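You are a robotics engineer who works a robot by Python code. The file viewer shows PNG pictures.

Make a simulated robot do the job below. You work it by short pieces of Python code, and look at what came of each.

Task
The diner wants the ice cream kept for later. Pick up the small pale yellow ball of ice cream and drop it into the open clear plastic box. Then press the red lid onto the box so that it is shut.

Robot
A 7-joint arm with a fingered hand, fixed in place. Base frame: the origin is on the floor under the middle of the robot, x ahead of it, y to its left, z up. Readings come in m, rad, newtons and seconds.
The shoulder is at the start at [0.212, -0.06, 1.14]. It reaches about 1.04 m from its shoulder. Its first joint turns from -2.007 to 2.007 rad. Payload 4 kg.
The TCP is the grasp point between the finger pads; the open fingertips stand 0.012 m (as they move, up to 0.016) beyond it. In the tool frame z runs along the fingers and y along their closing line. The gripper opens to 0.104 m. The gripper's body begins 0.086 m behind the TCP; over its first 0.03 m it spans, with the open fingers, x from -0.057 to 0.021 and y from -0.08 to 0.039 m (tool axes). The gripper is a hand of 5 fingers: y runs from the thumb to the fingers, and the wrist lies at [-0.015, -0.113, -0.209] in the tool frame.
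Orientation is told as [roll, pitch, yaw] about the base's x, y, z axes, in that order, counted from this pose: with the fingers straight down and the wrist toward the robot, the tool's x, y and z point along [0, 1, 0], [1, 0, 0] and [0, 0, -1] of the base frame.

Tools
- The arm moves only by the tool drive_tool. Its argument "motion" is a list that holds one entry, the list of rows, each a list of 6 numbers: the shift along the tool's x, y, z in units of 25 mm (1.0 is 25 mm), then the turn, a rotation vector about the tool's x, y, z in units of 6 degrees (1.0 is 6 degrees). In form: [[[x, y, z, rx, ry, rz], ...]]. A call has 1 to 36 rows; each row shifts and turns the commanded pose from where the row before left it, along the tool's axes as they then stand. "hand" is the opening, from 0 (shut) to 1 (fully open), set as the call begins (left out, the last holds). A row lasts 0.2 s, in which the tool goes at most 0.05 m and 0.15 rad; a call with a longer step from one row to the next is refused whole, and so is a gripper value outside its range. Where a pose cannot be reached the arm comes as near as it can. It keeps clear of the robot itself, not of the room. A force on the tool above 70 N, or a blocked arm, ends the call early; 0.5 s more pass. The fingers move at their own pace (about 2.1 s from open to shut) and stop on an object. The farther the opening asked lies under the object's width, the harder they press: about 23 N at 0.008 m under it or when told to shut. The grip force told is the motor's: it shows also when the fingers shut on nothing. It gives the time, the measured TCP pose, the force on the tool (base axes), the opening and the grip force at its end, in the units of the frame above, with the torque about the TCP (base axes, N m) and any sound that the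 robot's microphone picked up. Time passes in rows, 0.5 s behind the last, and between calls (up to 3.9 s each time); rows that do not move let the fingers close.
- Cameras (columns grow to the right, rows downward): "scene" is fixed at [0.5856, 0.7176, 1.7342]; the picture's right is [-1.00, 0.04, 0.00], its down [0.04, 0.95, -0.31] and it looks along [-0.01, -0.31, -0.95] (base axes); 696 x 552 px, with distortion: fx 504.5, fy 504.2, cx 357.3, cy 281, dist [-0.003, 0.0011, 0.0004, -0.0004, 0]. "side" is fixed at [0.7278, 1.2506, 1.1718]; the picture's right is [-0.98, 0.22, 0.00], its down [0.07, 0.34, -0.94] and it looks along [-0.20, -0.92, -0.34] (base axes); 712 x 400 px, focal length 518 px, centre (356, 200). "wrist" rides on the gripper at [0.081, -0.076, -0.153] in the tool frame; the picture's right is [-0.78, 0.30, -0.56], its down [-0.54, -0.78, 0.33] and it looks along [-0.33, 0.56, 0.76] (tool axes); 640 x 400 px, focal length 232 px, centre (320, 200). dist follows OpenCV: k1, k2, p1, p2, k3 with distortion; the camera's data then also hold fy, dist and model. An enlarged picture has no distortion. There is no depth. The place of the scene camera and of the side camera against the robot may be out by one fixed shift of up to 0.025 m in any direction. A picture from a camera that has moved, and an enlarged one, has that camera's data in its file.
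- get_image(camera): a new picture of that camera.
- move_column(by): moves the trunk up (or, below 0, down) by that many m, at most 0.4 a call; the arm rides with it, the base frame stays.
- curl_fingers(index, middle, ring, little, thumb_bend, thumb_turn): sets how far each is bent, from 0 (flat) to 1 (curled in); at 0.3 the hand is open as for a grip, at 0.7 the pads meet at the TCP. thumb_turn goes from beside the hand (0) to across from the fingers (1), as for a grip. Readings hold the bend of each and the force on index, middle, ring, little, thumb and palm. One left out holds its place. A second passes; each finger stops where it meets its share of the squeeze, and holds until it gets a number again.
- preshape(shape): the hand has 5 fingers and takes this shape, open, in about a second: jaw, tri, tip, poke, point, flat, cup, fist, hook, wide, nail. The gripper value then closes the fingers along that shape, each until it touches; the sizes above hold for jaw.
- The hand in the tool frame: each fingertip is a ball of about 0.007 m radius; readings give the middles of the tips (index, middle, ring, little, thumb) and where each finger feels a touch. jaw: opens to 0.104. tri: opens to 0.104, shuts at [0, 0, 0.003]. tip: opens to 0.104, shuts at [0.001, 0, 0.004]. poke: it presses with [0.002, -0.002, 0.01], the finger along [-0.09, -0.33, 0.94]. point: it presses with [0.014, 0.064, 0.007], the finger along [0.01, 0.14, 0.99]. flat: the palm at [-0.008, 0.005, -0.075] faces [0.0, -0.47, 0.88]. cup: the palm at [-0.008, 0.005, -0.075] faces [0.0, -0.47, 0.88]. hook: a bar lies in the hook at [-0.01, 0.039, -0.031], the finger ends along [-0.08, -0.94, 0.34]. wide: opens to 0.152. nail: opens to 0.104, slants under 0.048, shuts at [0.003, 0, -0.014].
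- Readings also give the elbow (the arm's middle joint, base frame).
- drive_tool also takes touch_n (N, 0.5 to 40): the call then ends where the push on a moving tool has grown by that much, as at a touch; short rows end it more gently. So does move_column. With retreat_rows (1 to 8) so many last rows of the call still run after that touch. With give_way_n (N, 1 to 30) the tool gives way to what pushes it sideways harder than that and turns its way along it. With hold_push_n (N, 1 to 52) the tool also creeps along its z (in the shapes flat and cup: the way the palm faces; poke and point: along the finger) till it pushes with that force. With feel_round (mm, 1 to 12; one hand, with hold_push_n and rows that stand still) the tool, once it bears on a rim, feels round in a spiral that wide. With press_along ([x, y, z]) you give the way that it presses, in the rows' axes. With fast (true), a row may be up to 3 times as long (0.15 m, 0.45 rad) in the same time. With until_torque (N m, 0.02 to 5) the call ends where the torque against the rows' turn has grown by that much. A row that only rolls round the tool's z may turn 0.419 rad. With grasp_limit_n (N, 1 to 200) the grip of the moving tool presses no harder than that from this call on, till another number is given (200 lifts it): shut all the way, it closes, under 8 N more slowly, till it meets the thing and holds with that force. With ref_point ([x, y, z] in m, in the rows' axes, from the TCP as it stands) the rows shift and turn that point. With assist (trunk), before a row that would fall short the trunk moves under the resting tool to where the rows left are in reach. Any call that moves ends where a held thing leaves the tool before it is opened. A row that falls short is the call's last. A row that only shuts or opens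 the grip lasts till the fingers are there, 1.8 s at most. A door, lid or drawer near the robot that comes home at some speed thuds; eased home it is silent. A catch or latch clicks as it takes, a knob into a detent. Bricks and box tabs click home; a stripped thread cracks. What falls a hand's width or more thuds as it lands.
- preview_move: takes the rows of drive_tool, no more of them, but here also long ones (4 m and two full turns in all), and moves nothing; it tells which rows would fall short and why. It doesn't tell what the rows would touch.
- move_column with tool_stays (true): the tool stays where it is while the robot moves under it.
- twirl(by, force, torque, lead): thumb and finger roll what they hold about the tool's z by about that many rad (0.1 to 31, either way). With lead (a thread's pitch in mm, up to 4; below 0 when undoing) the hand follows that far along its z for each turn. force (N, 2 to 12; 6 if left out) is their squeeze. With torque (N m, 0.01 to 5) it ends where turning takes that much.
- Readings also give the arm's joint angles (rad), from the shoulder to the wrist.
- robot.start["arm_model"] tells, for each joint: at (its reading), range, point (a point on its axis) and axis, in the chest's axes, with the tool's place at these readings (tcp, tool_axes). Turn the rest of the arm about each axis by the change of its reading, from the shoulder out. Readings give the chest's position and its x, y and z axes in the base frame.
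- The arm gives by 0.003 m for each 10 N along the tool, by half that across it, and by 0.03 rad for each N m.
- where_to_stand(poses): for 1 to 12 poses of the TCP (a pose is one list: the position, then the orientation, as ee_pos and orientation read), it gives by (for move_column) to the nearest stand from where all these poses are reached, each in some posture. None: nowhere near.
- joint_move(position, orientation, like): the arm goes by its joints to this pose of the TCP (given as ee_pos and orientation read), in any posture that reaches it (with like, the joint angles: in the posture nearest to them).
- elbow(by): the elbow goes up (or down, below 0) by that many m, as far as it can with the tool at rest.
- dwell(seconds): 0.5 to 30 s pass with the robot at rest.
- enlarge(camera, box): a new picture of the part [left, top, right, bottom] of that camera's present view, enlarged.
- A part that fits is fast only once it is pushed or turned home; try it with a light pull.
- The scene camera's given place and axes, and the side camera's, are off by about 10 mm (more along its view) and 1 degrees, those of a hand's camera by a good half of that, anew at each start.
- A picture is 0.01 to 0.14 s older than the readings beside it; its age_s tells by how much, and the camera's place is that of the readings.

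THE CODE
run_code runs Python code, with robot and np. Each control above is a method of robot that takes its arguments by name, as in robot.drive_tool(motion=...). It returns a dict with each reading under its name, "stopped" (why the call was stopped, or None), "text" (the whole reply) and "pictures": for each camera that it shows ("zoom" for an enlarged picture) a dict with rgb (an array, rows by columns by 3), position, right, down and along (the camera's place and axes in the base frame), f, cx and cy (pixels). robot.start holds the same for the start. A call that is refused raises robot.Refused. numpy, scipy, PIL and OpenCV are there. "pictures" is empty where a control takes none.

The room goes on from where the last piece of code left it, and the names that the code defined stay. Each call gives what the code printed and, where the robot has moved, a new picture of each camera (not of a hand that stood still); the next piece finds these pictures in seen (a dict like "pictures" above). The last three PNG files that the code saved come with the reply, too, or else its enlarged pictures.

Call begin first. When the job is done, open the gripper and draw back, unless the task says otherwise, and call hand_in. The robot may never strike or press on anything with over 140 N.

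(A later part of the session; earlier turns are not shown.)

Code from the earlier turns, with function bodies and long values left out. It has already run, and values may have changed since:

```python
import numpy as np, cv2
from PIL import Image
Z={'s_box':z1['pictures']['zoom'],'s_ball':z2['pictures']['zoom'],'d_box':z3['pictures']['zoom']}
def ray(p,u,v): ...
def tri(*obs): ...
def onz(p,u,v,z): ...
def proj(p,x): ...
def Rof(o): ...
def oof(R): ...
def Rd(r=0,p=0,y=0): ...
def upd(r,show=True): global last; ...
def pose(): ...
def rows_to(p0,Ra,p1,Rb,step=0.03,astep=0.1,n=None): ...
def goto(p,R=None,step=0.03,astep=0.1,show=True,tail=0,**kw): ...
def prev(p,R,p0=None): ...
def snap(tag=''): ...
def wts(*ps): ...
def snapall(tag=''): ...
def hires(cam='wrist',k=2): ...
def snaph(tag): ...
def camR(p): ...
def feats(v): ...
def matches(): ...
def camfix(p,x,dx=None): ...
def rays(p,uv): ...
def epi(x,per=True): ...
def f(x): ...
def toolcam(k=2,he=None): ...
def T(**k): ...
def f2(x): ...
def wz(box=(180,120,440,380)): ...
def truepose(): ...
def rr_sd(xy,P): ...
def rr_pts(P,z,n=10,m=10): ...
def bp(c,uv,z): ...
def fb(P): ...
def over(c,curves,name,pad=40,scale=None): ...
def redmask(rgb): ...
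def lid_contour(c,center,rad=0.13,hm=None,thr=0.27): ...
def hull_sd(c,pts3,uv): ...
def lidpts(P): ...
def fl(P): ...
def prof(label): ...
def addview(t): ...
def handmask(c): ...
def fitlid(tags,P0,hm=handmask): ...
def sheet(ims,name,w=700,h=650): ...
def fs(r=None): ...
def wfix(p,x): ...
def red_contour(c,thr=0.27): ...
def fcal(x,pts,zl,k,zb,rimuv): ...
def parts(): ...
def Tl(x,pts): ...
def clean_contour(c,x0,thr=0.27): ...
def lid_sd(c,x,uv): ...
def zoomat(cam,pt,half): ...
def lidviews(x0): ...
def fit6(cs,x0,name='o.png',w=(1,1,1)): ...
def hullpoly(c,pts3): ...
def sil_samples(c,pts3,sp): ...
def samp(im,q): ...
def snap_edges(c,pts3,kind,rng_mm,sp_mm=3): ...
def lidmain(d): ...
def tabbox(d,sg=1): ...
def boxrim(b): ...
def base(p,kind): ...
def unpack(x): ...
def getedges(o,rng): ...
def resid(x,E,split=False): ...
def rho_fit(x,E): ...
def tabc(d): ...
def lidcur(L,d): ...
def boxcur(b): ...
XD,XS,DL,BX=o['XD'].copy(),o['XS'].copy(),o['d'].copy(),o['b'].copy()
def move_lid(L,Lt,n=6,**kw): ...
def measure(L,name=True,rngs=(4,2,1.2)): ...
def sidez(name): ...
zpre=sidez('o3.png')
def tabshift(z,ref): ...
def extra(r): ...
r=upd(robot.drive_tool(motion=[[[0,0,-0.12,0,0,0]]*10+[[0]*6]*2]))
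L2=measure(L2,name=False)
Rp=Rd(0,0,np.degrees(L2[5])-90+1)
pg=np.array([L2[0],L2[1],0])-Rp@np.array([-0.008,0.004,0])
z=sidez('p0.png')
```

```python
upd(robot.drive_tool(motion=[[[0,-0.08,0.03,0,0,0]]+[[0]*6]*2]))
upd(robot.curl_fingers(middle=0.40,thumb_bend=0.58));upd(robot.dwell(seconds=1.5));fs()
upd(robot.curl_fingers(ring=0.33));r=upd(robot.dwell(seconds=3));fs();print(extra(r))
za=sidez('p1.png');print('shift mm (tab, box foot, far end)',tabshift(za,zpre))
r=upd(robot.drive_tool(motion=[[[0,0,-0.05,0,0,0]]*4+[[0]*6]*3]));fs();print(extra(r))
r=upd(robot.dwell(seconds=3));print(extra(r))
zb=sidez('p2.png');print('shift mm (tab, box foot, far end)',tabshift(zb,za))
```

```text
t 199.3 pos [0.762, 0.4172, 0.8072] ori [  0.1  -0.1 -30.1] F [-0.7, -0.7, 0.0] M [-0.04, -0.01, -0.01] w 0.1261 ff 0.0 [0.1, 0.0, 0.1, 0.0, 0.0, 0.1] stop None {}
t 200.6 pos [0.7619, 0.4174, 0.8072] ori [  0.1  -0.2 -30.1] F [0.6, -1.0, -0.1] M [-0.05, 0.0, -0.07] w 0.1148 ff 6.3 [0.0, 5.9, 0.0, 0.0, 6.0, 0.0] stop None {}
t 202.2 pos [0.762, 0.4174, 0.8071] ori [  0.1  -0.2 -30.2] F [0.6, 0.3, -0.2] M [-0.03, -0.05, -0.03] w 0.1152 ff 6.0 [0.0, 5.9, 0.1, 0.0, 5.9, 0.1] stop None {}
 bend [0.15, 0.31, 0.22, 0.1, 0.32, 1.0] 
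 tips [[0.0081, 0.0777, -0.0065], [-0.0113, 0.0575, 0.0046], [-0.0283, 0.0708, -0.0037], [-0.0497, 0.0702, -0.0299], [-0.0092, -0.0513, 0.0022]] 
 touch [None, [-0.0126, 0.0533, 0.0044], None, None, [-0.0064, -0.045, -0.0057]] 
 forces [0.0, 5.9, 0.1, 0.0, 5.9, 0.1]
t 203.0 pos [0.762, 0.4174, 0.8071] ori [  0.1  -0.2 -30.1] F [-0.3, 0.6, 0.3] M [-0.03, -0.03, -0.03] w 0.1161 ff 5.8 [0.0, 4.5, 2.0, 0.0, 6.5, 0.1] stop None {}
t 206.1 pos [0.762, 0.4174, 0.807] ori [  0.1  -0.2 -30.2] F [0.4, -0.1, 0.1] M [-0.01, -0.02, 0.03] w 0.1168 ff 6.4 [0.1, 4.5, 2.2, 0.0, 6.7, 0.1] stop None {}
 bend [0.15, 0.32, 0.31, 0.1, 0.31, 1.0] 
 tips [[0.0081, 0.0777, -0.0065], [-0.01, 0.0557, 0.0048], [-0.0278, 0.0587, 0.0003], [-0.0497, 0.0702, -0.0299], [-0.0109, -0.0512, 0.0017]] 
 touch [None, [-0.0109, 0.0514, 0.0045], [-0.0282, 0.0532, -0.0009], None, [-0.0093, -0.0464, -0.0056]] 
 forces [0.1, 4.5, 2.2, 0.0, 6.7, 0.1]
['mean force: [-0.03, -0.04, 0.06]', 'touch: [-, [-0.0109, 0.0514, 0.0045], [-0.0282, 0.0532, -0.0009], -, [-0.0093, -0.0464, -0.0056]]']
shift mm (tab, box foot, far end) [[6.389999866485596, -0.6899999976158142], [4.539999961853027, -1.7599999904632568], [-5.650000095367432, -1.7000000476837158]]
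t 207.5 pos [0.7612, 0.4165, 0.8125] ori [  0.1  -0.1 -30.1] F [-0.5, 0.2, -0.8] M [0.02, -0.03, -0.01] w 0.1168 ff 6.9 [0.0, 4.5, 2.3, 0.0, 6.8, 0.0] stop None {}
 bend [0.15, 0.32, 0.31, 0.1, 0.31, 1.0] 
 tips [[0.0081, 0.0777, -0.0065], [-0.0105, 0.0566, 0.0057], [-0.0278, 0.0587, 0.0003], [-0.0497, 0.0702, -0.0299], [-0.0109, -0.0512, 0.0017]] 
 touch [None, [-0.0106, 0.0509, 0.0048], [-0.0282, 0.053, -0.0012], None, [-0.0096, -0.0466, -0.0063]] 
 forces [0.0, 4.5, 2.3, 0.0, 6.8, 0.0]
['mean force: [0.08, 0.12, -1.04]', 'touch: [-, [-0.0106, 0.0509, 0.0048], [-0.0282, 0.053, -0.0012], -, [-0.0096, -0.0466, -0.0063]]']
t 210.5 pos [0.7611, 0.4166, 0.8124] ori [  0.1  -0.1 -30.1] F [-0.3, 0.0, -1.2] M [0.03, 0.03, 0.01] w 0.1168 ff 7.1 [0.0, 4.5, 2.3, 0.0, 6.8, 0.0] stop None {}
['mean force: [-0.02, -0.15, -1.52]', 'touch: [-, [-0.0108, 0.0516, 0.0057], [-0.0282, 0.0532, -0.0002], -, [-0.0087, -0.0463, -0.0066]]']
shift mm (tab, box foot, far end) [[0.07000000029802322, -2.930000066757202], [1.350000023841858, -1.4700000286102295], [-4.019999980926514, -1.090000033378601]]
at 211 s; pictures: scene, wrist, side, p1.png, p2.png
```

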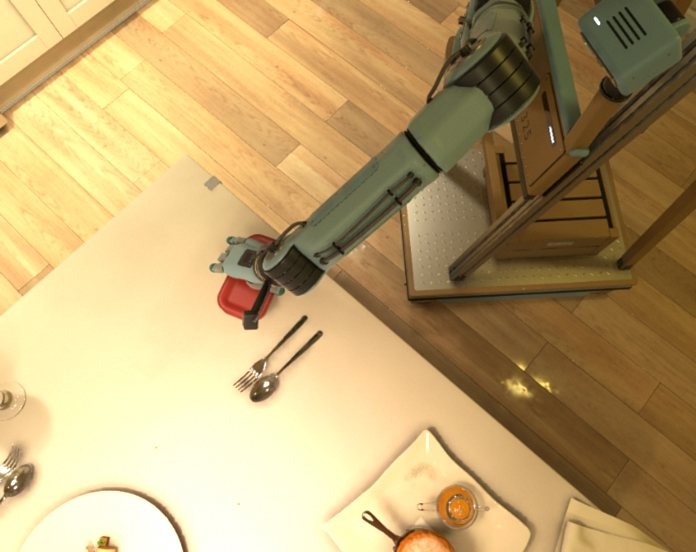

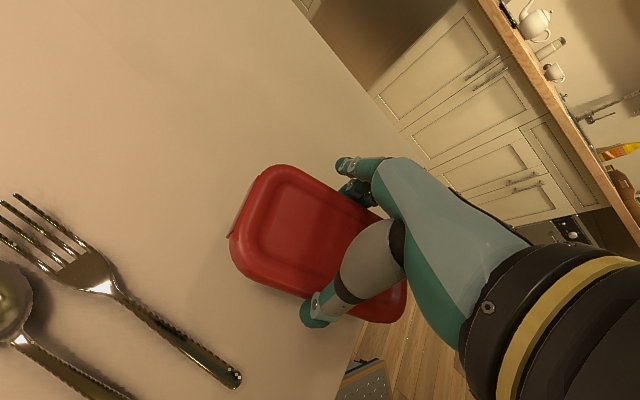

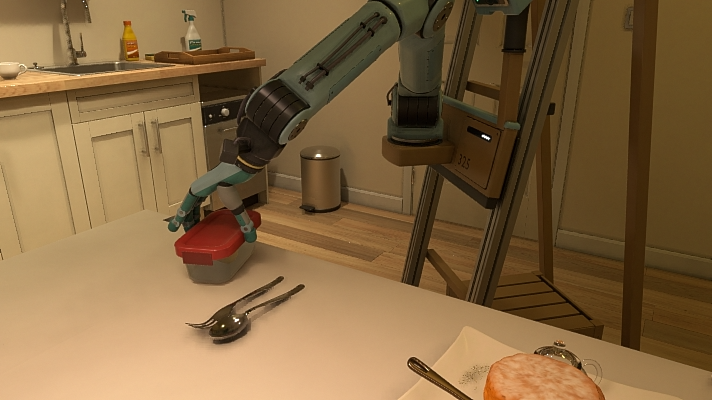

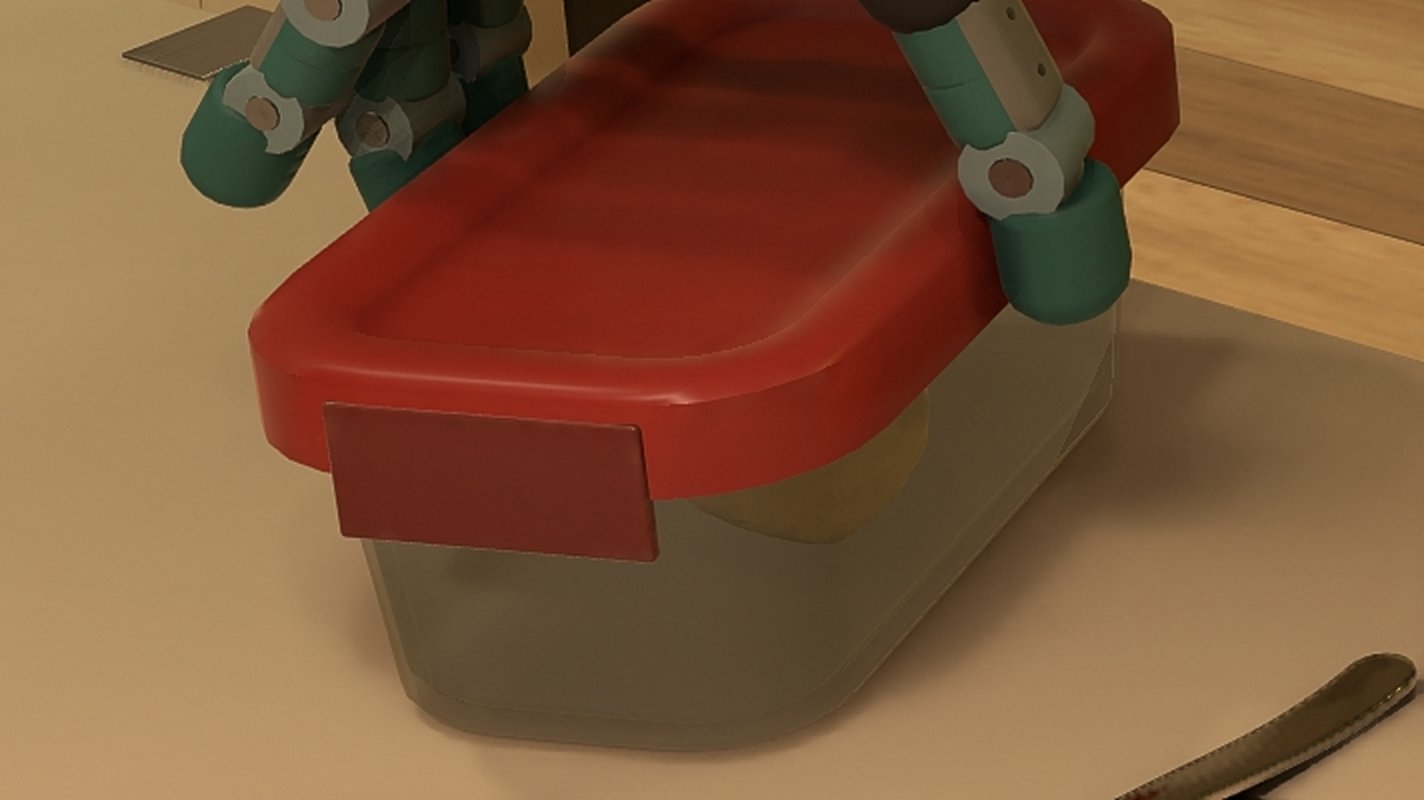

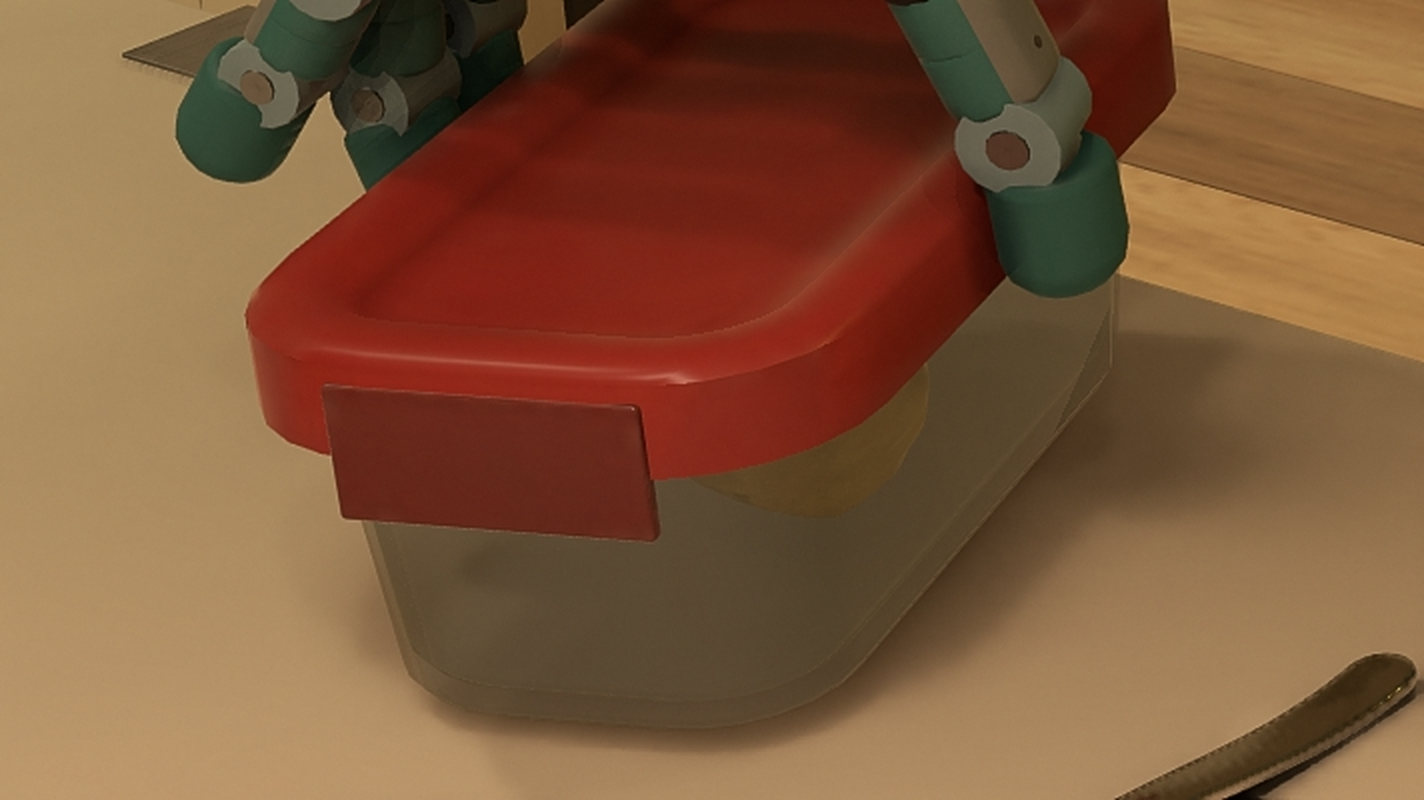

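```python
Lg=L2.copy();Lg[:3]+=[-0.003,-0.003,0.004];Lg[5]+=np.radians(6)
L3=measure(Lg,name=False,rngs=(6,4,2,1.2))
Lt=np.r_[BX[0],BX[1],L3[2],0,0,BX[2]]
if abs(np.degrees(L3[3:5])).max()>4: Lt[3:5]=L3[3:5]
r=move_lid(L3,Lt,n=8);print(extra(r))
r=goto(pose()[0]-[0,0,0.009],None,step=0.001,touch_n=2.5);print(extra(r))
z=sidez('p1.png');print('shift mm (tab, box foot, far end)',tabshift(z,zpre))
```

```text
lid-box (along,across,skirt over rim) mm [-4.8 -0.8 -6.7] rpy [1.44 0.37 5.25] n [63, 48, 88] med [np.float64(0.41), np.float64(0.2), np.float64(0.15)] wc [ 0.0007  0.0019 -0.0001  0.0032 -0.0048 -0.003 ]
t 212.8 pos [0.7652, 0.4212, 0.8122] ori [  0.7  -1.5 -35.2] F [-0.3, -0.6, -0.6] M [0.03, 0.0, -0.02] w 0.1168 ff 6.3 [0.1, 4.5, 2.3, 0.1, 6.7, 0.0] stop None {}
['mean force: [0.1, -0.02, -1.45]', 'touch: [-, [-0.0107, 0.0516, 0.0046], [-0.0281, 0.0531, -0.0007], -, [-0.0091, -0.0457, -0.0064]]']
t 215.4 pos [0.7651, 0.4209, 0.8071] ori [  0.6  -1.5 -35.2] F [-0.1, 0.0, 1.9] M [-0.03, -0.03, -0.01] w 0.1168 ff 7.0 [0.1, 4.7, 2.2, 0.0, 6.7, 0.1] stop stopped in row 10: the force on the tool changed by as much as was asked; the commanded pose now lies on the row's line, as far along as the tool got {}
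['touch: [-, [-0.0111, 0.0509, 0.0048], [-0.0274, 0.0529, -0.0018], -, [-0.0089, -0.0464, -0.0067]]', "stopped in row 10: the force on the tool changed by as much as was asked; the commanded pose now lies on the row's line, as far along as the tool got"]
shift mm (tab, box foot, far end) [[-1.3200000524520874, 0.7099999785423279], [-1.6699999570846558, 0.5600000023841858], [-1.850000023841858, -0.1899999976158142]]
at 215 s; pictures: scene, wrist, side, p1.png
```

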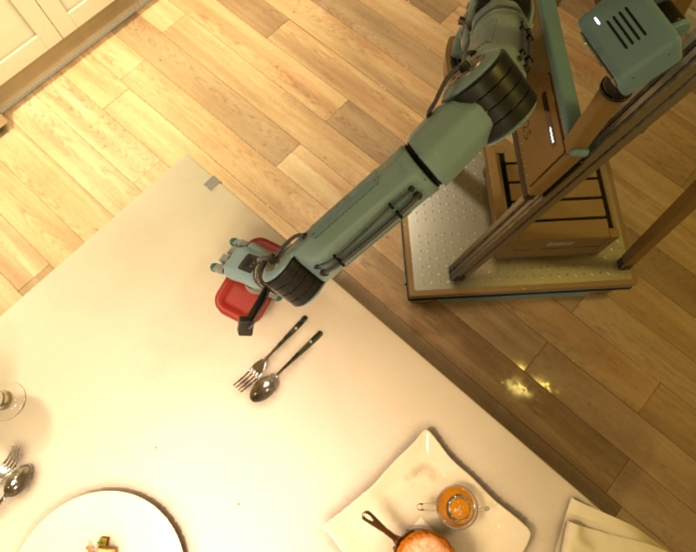

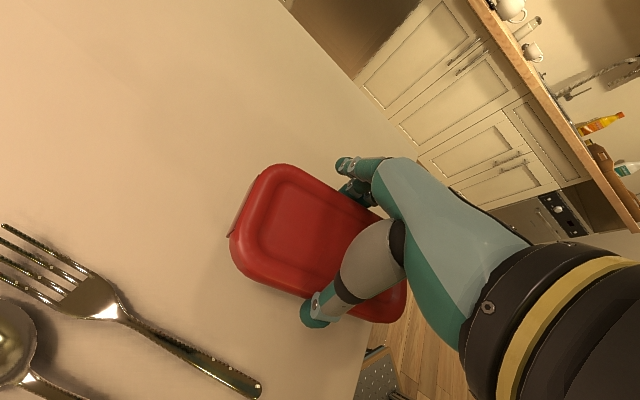

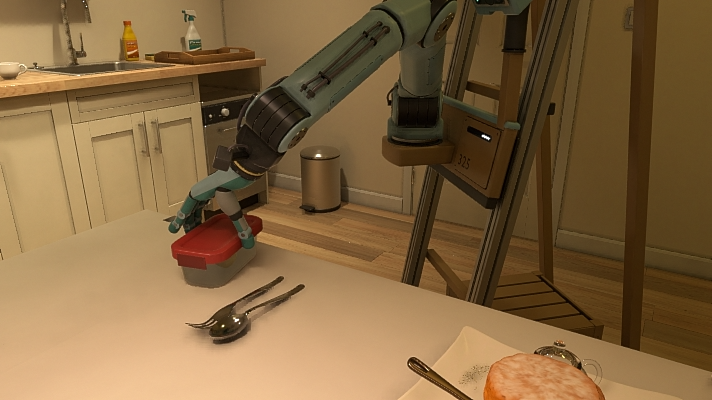

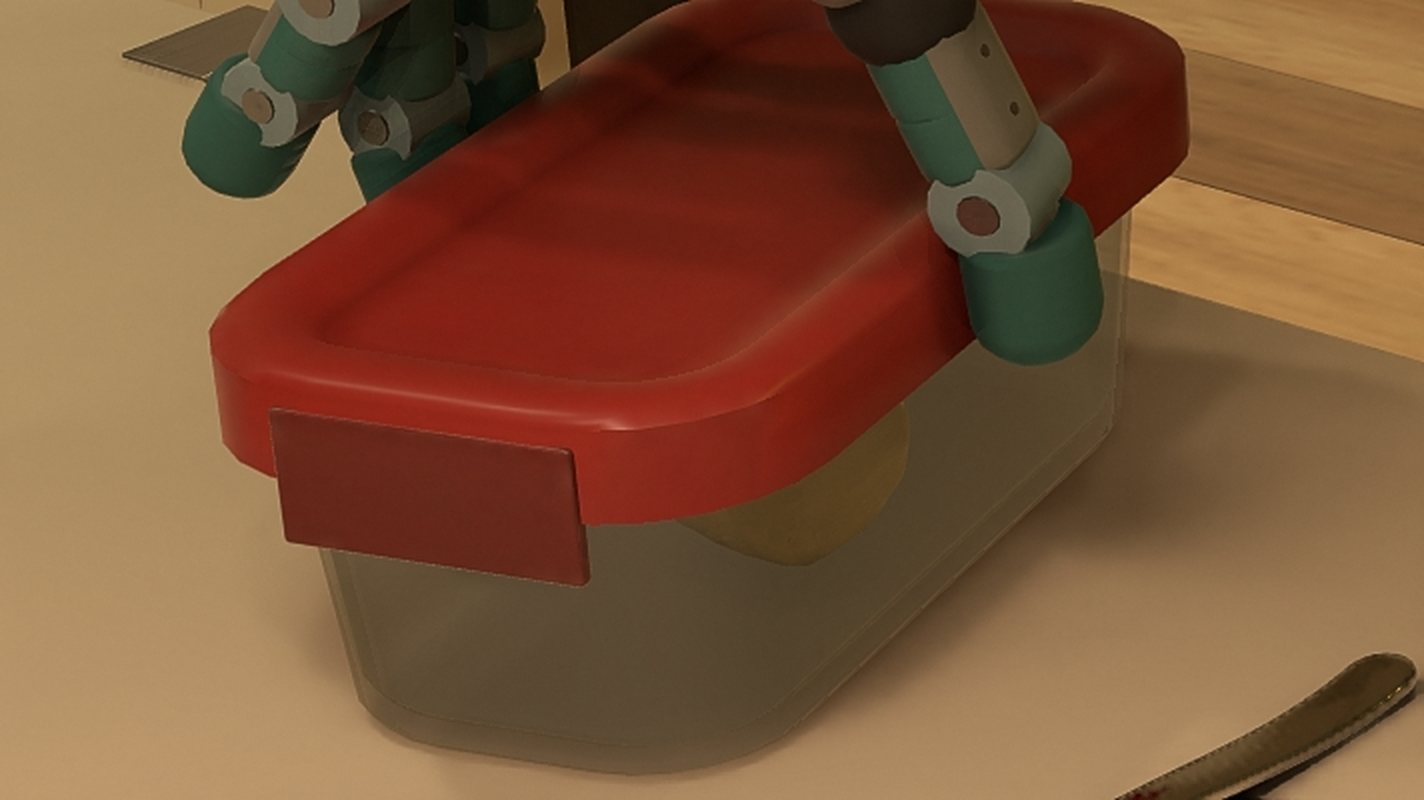

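```python
upd(robot.curl_fingers(index=0.15,middle=0.2,ring=0.2,little=0.1,thumb_bend=0.2));upd(robot.dwell(seconds=1));fs()
goto(pose()[0]+[0,0,0.04],None,step=0.006,tail=1,touch_n=3)
goto([0.74,0.34,0.93],Rd(0,0,0),step=0.02,tail=1)
upd(robot.preshape(shape='jaw'));upd(robot.drive_tool(motion=[[[0]*6]*3],hand=1.0))
goto([0.73,0.18,1.02],Rd(0,0,0),step=0.025,tail=2)
upd(robot.dwell(seconds=2))
z=sidez('p1.png');print('shift mm (tab, box foot, far end)',tabshift(z,zpre))
A=robot.enlarge(camera='scene',box=[120,200,320,340])['pictures']['zoom'];B=robot.enlarge(camera='scene',box=[340,420,520,552])['pictures']['zoom']
sheet([Image.fromarray(q['rgb']) for q in (Z['s_box'],A,Z['s_ball'],B)],'p2.png',w=696,h=549)
```

```text
t 216.3 pos [0.7646, 0.4213, 0.8072] ori [  0.7  -1.5 -35.2] F [-0.7, -1.2, 0.2] M [0.0, 0.02, 0.0] w 0.1312 ff 0.0 [0.1, 0.0, 0.0, 0.1, 0.0, 0.0] stop None {}
t 217.3 pos [0.7634, 0.4205, 0.8063] ori [  0.7  -1.5 -35.2] F [1.0, -0.6, 0.6] M [0.0, 0.02, 0.0] w 0.1312 ff 0.1 [0.1, 0.1, 0.1, 0.0, 0.0, 0.0] stop None {}
 bend [0.15, 0.2, 0.2, 0.1, 0.16, 0.99] 
 tips [[0.0081, 0.0777, -0.0065], [-0.0114, 0.0763, 0.0015], [-0.0297, 0.0747, -0.006], [-0.0497, 0.0702, -0.0299], [-0.0008, -0.0676, -0.0019]] 
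 touch None 
 forces [0.1, 0.1, 0.1, 0.0, 0.0, 0.0]
t 219.4 pos [0.7644, 0.4214, 0.8471] ori [  0.7  -1.5 -35.2] F [0.4, -0.2, 0.2] M [0.02, 0.01, 0.0] w 0.133 ff 0.0 [0.0, 0.1, 0.0, 0.1, 0.1, 0.0] stop None {}
t 221.2 pos [0.7398, 0.3389, 0.9313] ori [-0.1  0.3 -0.1] F [-0.5, 0.2, -1.1] M [-0.01, 0.0, 0.02] w 0.133 ff 0.1 [0.0, 0.1, 0.0, 0.0, 0.1, 0.0] stop None {}
t 222.1 pos [0.7401, 0.3389, 0.9312] ori [-0.1  0.3 -0.2] F [-0.2, -0.2, 0.8] M [0.02, 0.04, -0.05] w 0.0958 ff 0.0 [0.1, 0.0, 0.0, 0.0, 0.2, 0.1] stop None {}
t 222.8 pos [0.74, 0.3389, 0.9312] ori [-0.1  0.3 -0.2] F [0.2, 0.1, -0.4] M [0.0, 0.04, -0.02] w 0.0958 ff 0.1 [0.1, 0.0, 0.0, 0.0, 0.0, 0.0] stop None {}
t 225.0 pos [0.7273, 0.1831, 1.0189] ori [ 0.  -0.2 -0.2] F [-0.4, 0.2, 0.2] M [0.0, 0.03, -0.02] w 0.0958 ff 0.1 [0.0, 0.1, 0.0, 0.1, 0.0, 0.0] stop None {}
t 227.1 pos [0.7273, 0.1827, 1.0191] ori [ 0.  -0.2 -0.2] F [-0.9, 0.3, 0.1] M [0.0, 0.01, -0.02] w 0.0958 ff 0.1 [0.1, 0.1, 0.0, 0.0, 0.0, 0.0] stop None {}
shift mm (tab, box foot, far end) [[-3.5999999046325684, 0.75], [-3.309999942779541, 0.8299999833106995], [-1.7300000190734863, -0.009999999776482582]]
at 228 s; pictures: scene, wrist, side, p1.png, p2.png
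```

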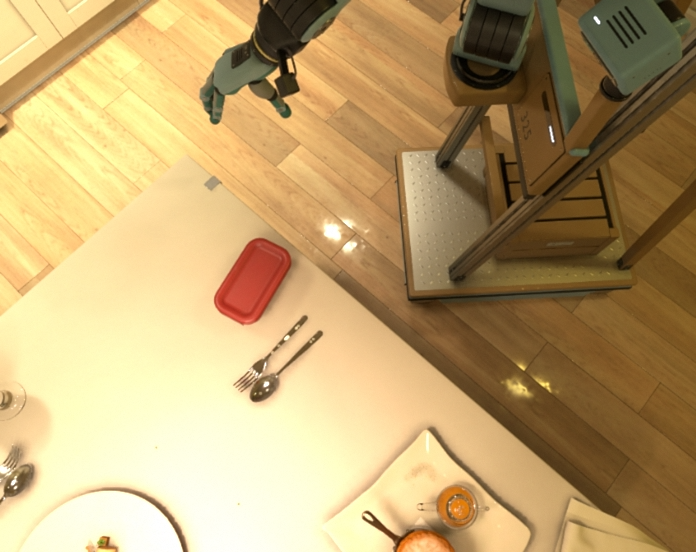

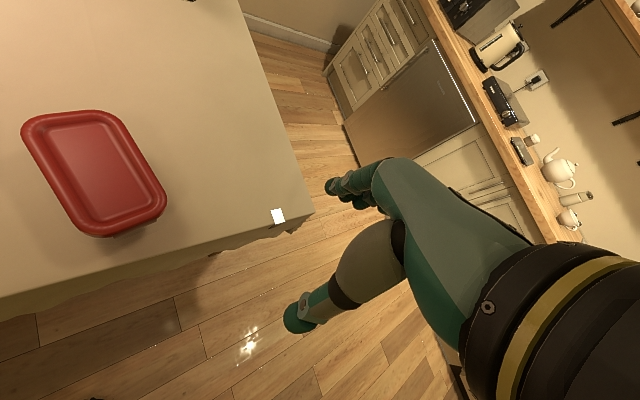

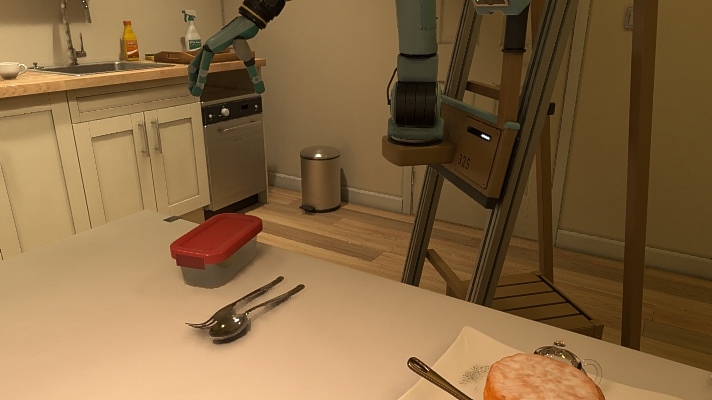

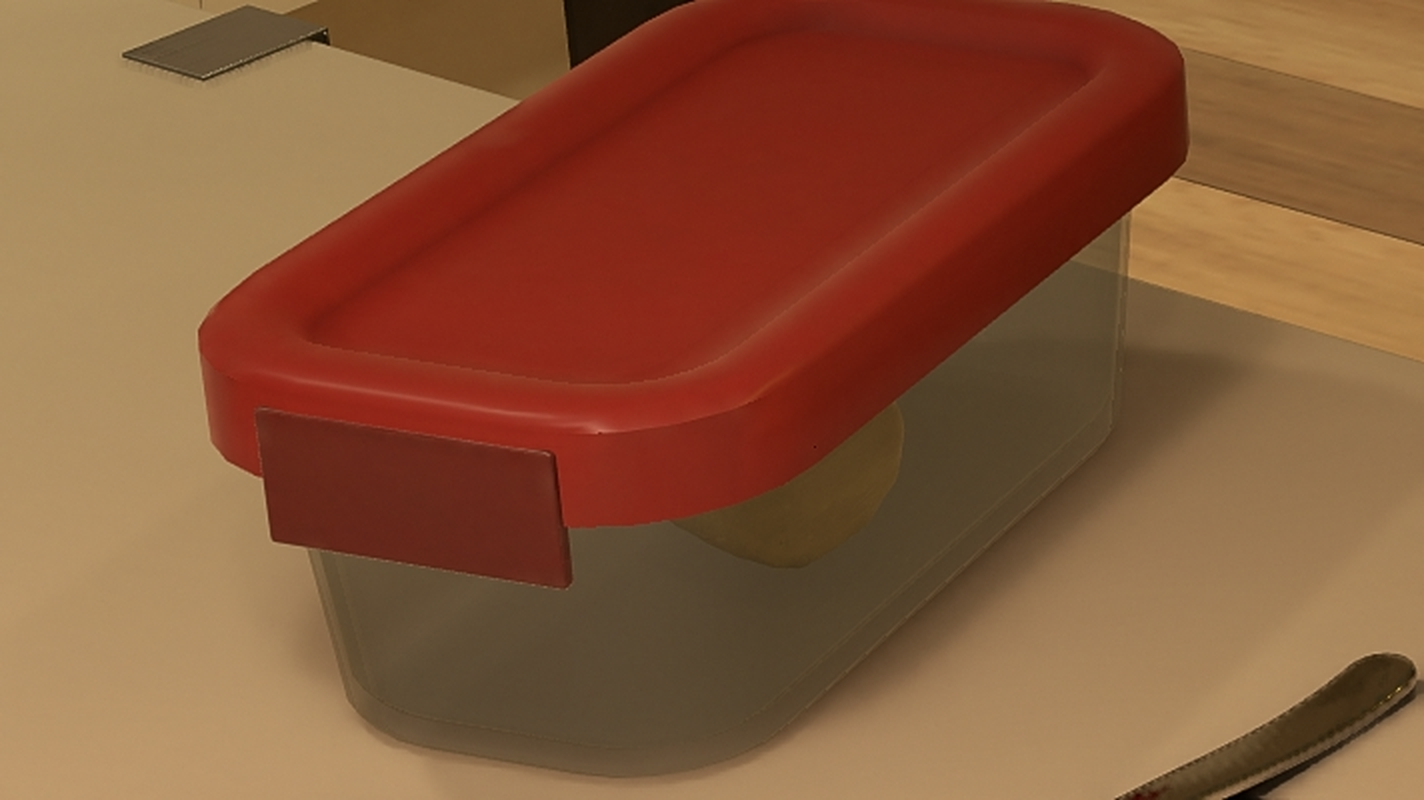

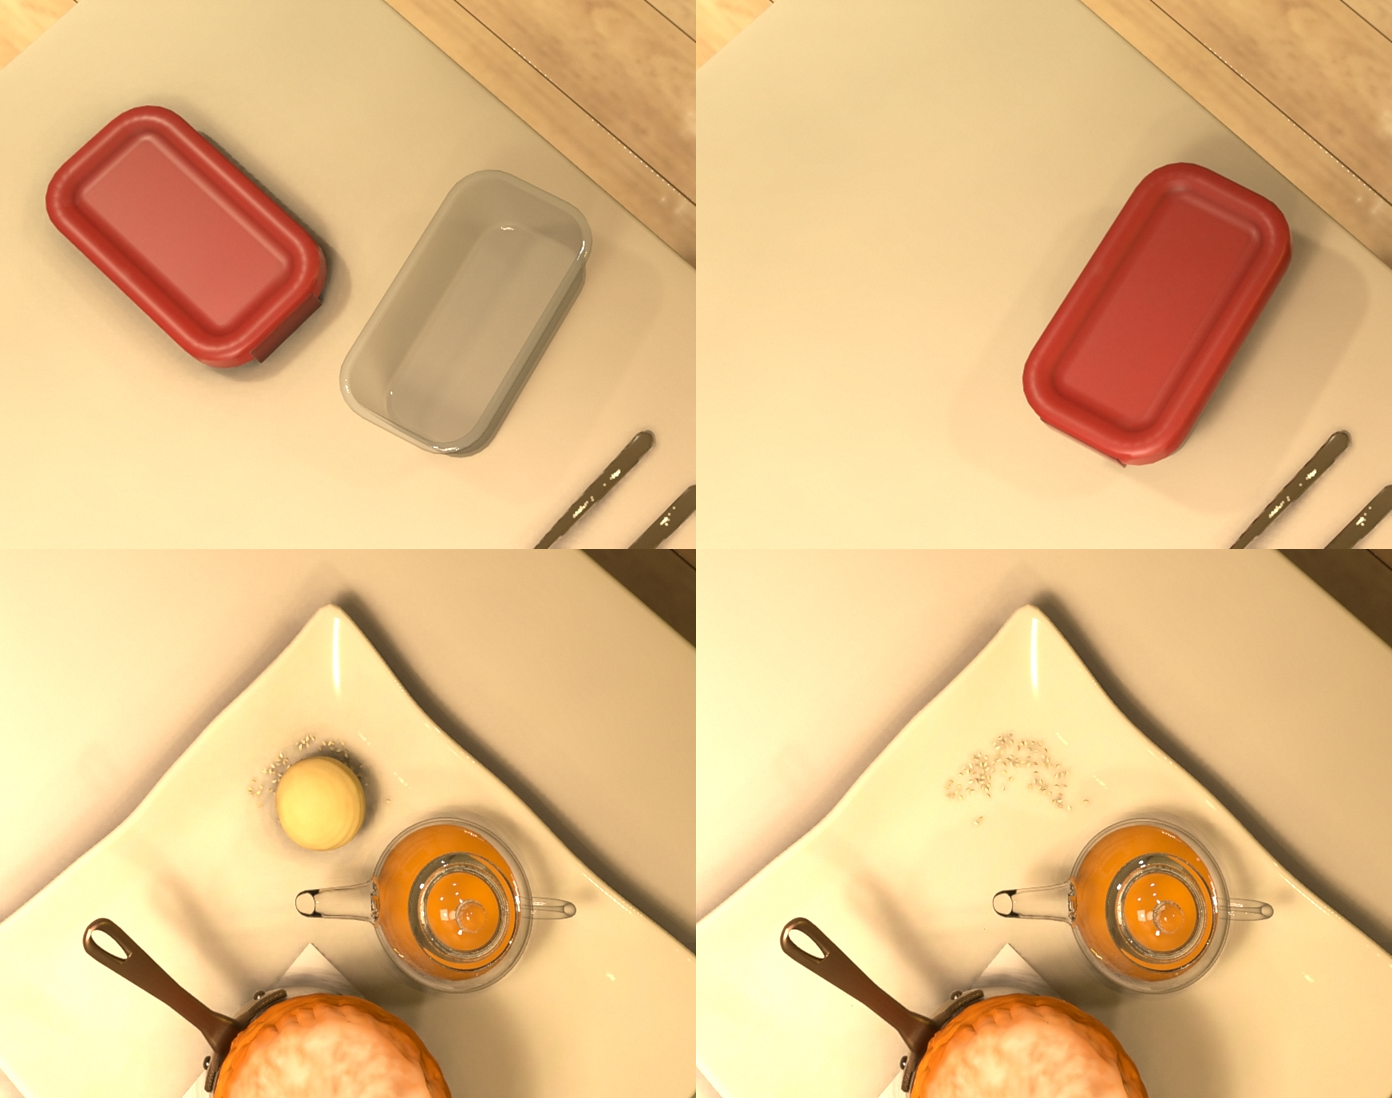

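Request:
hand_in()

```text
Handed in.
```

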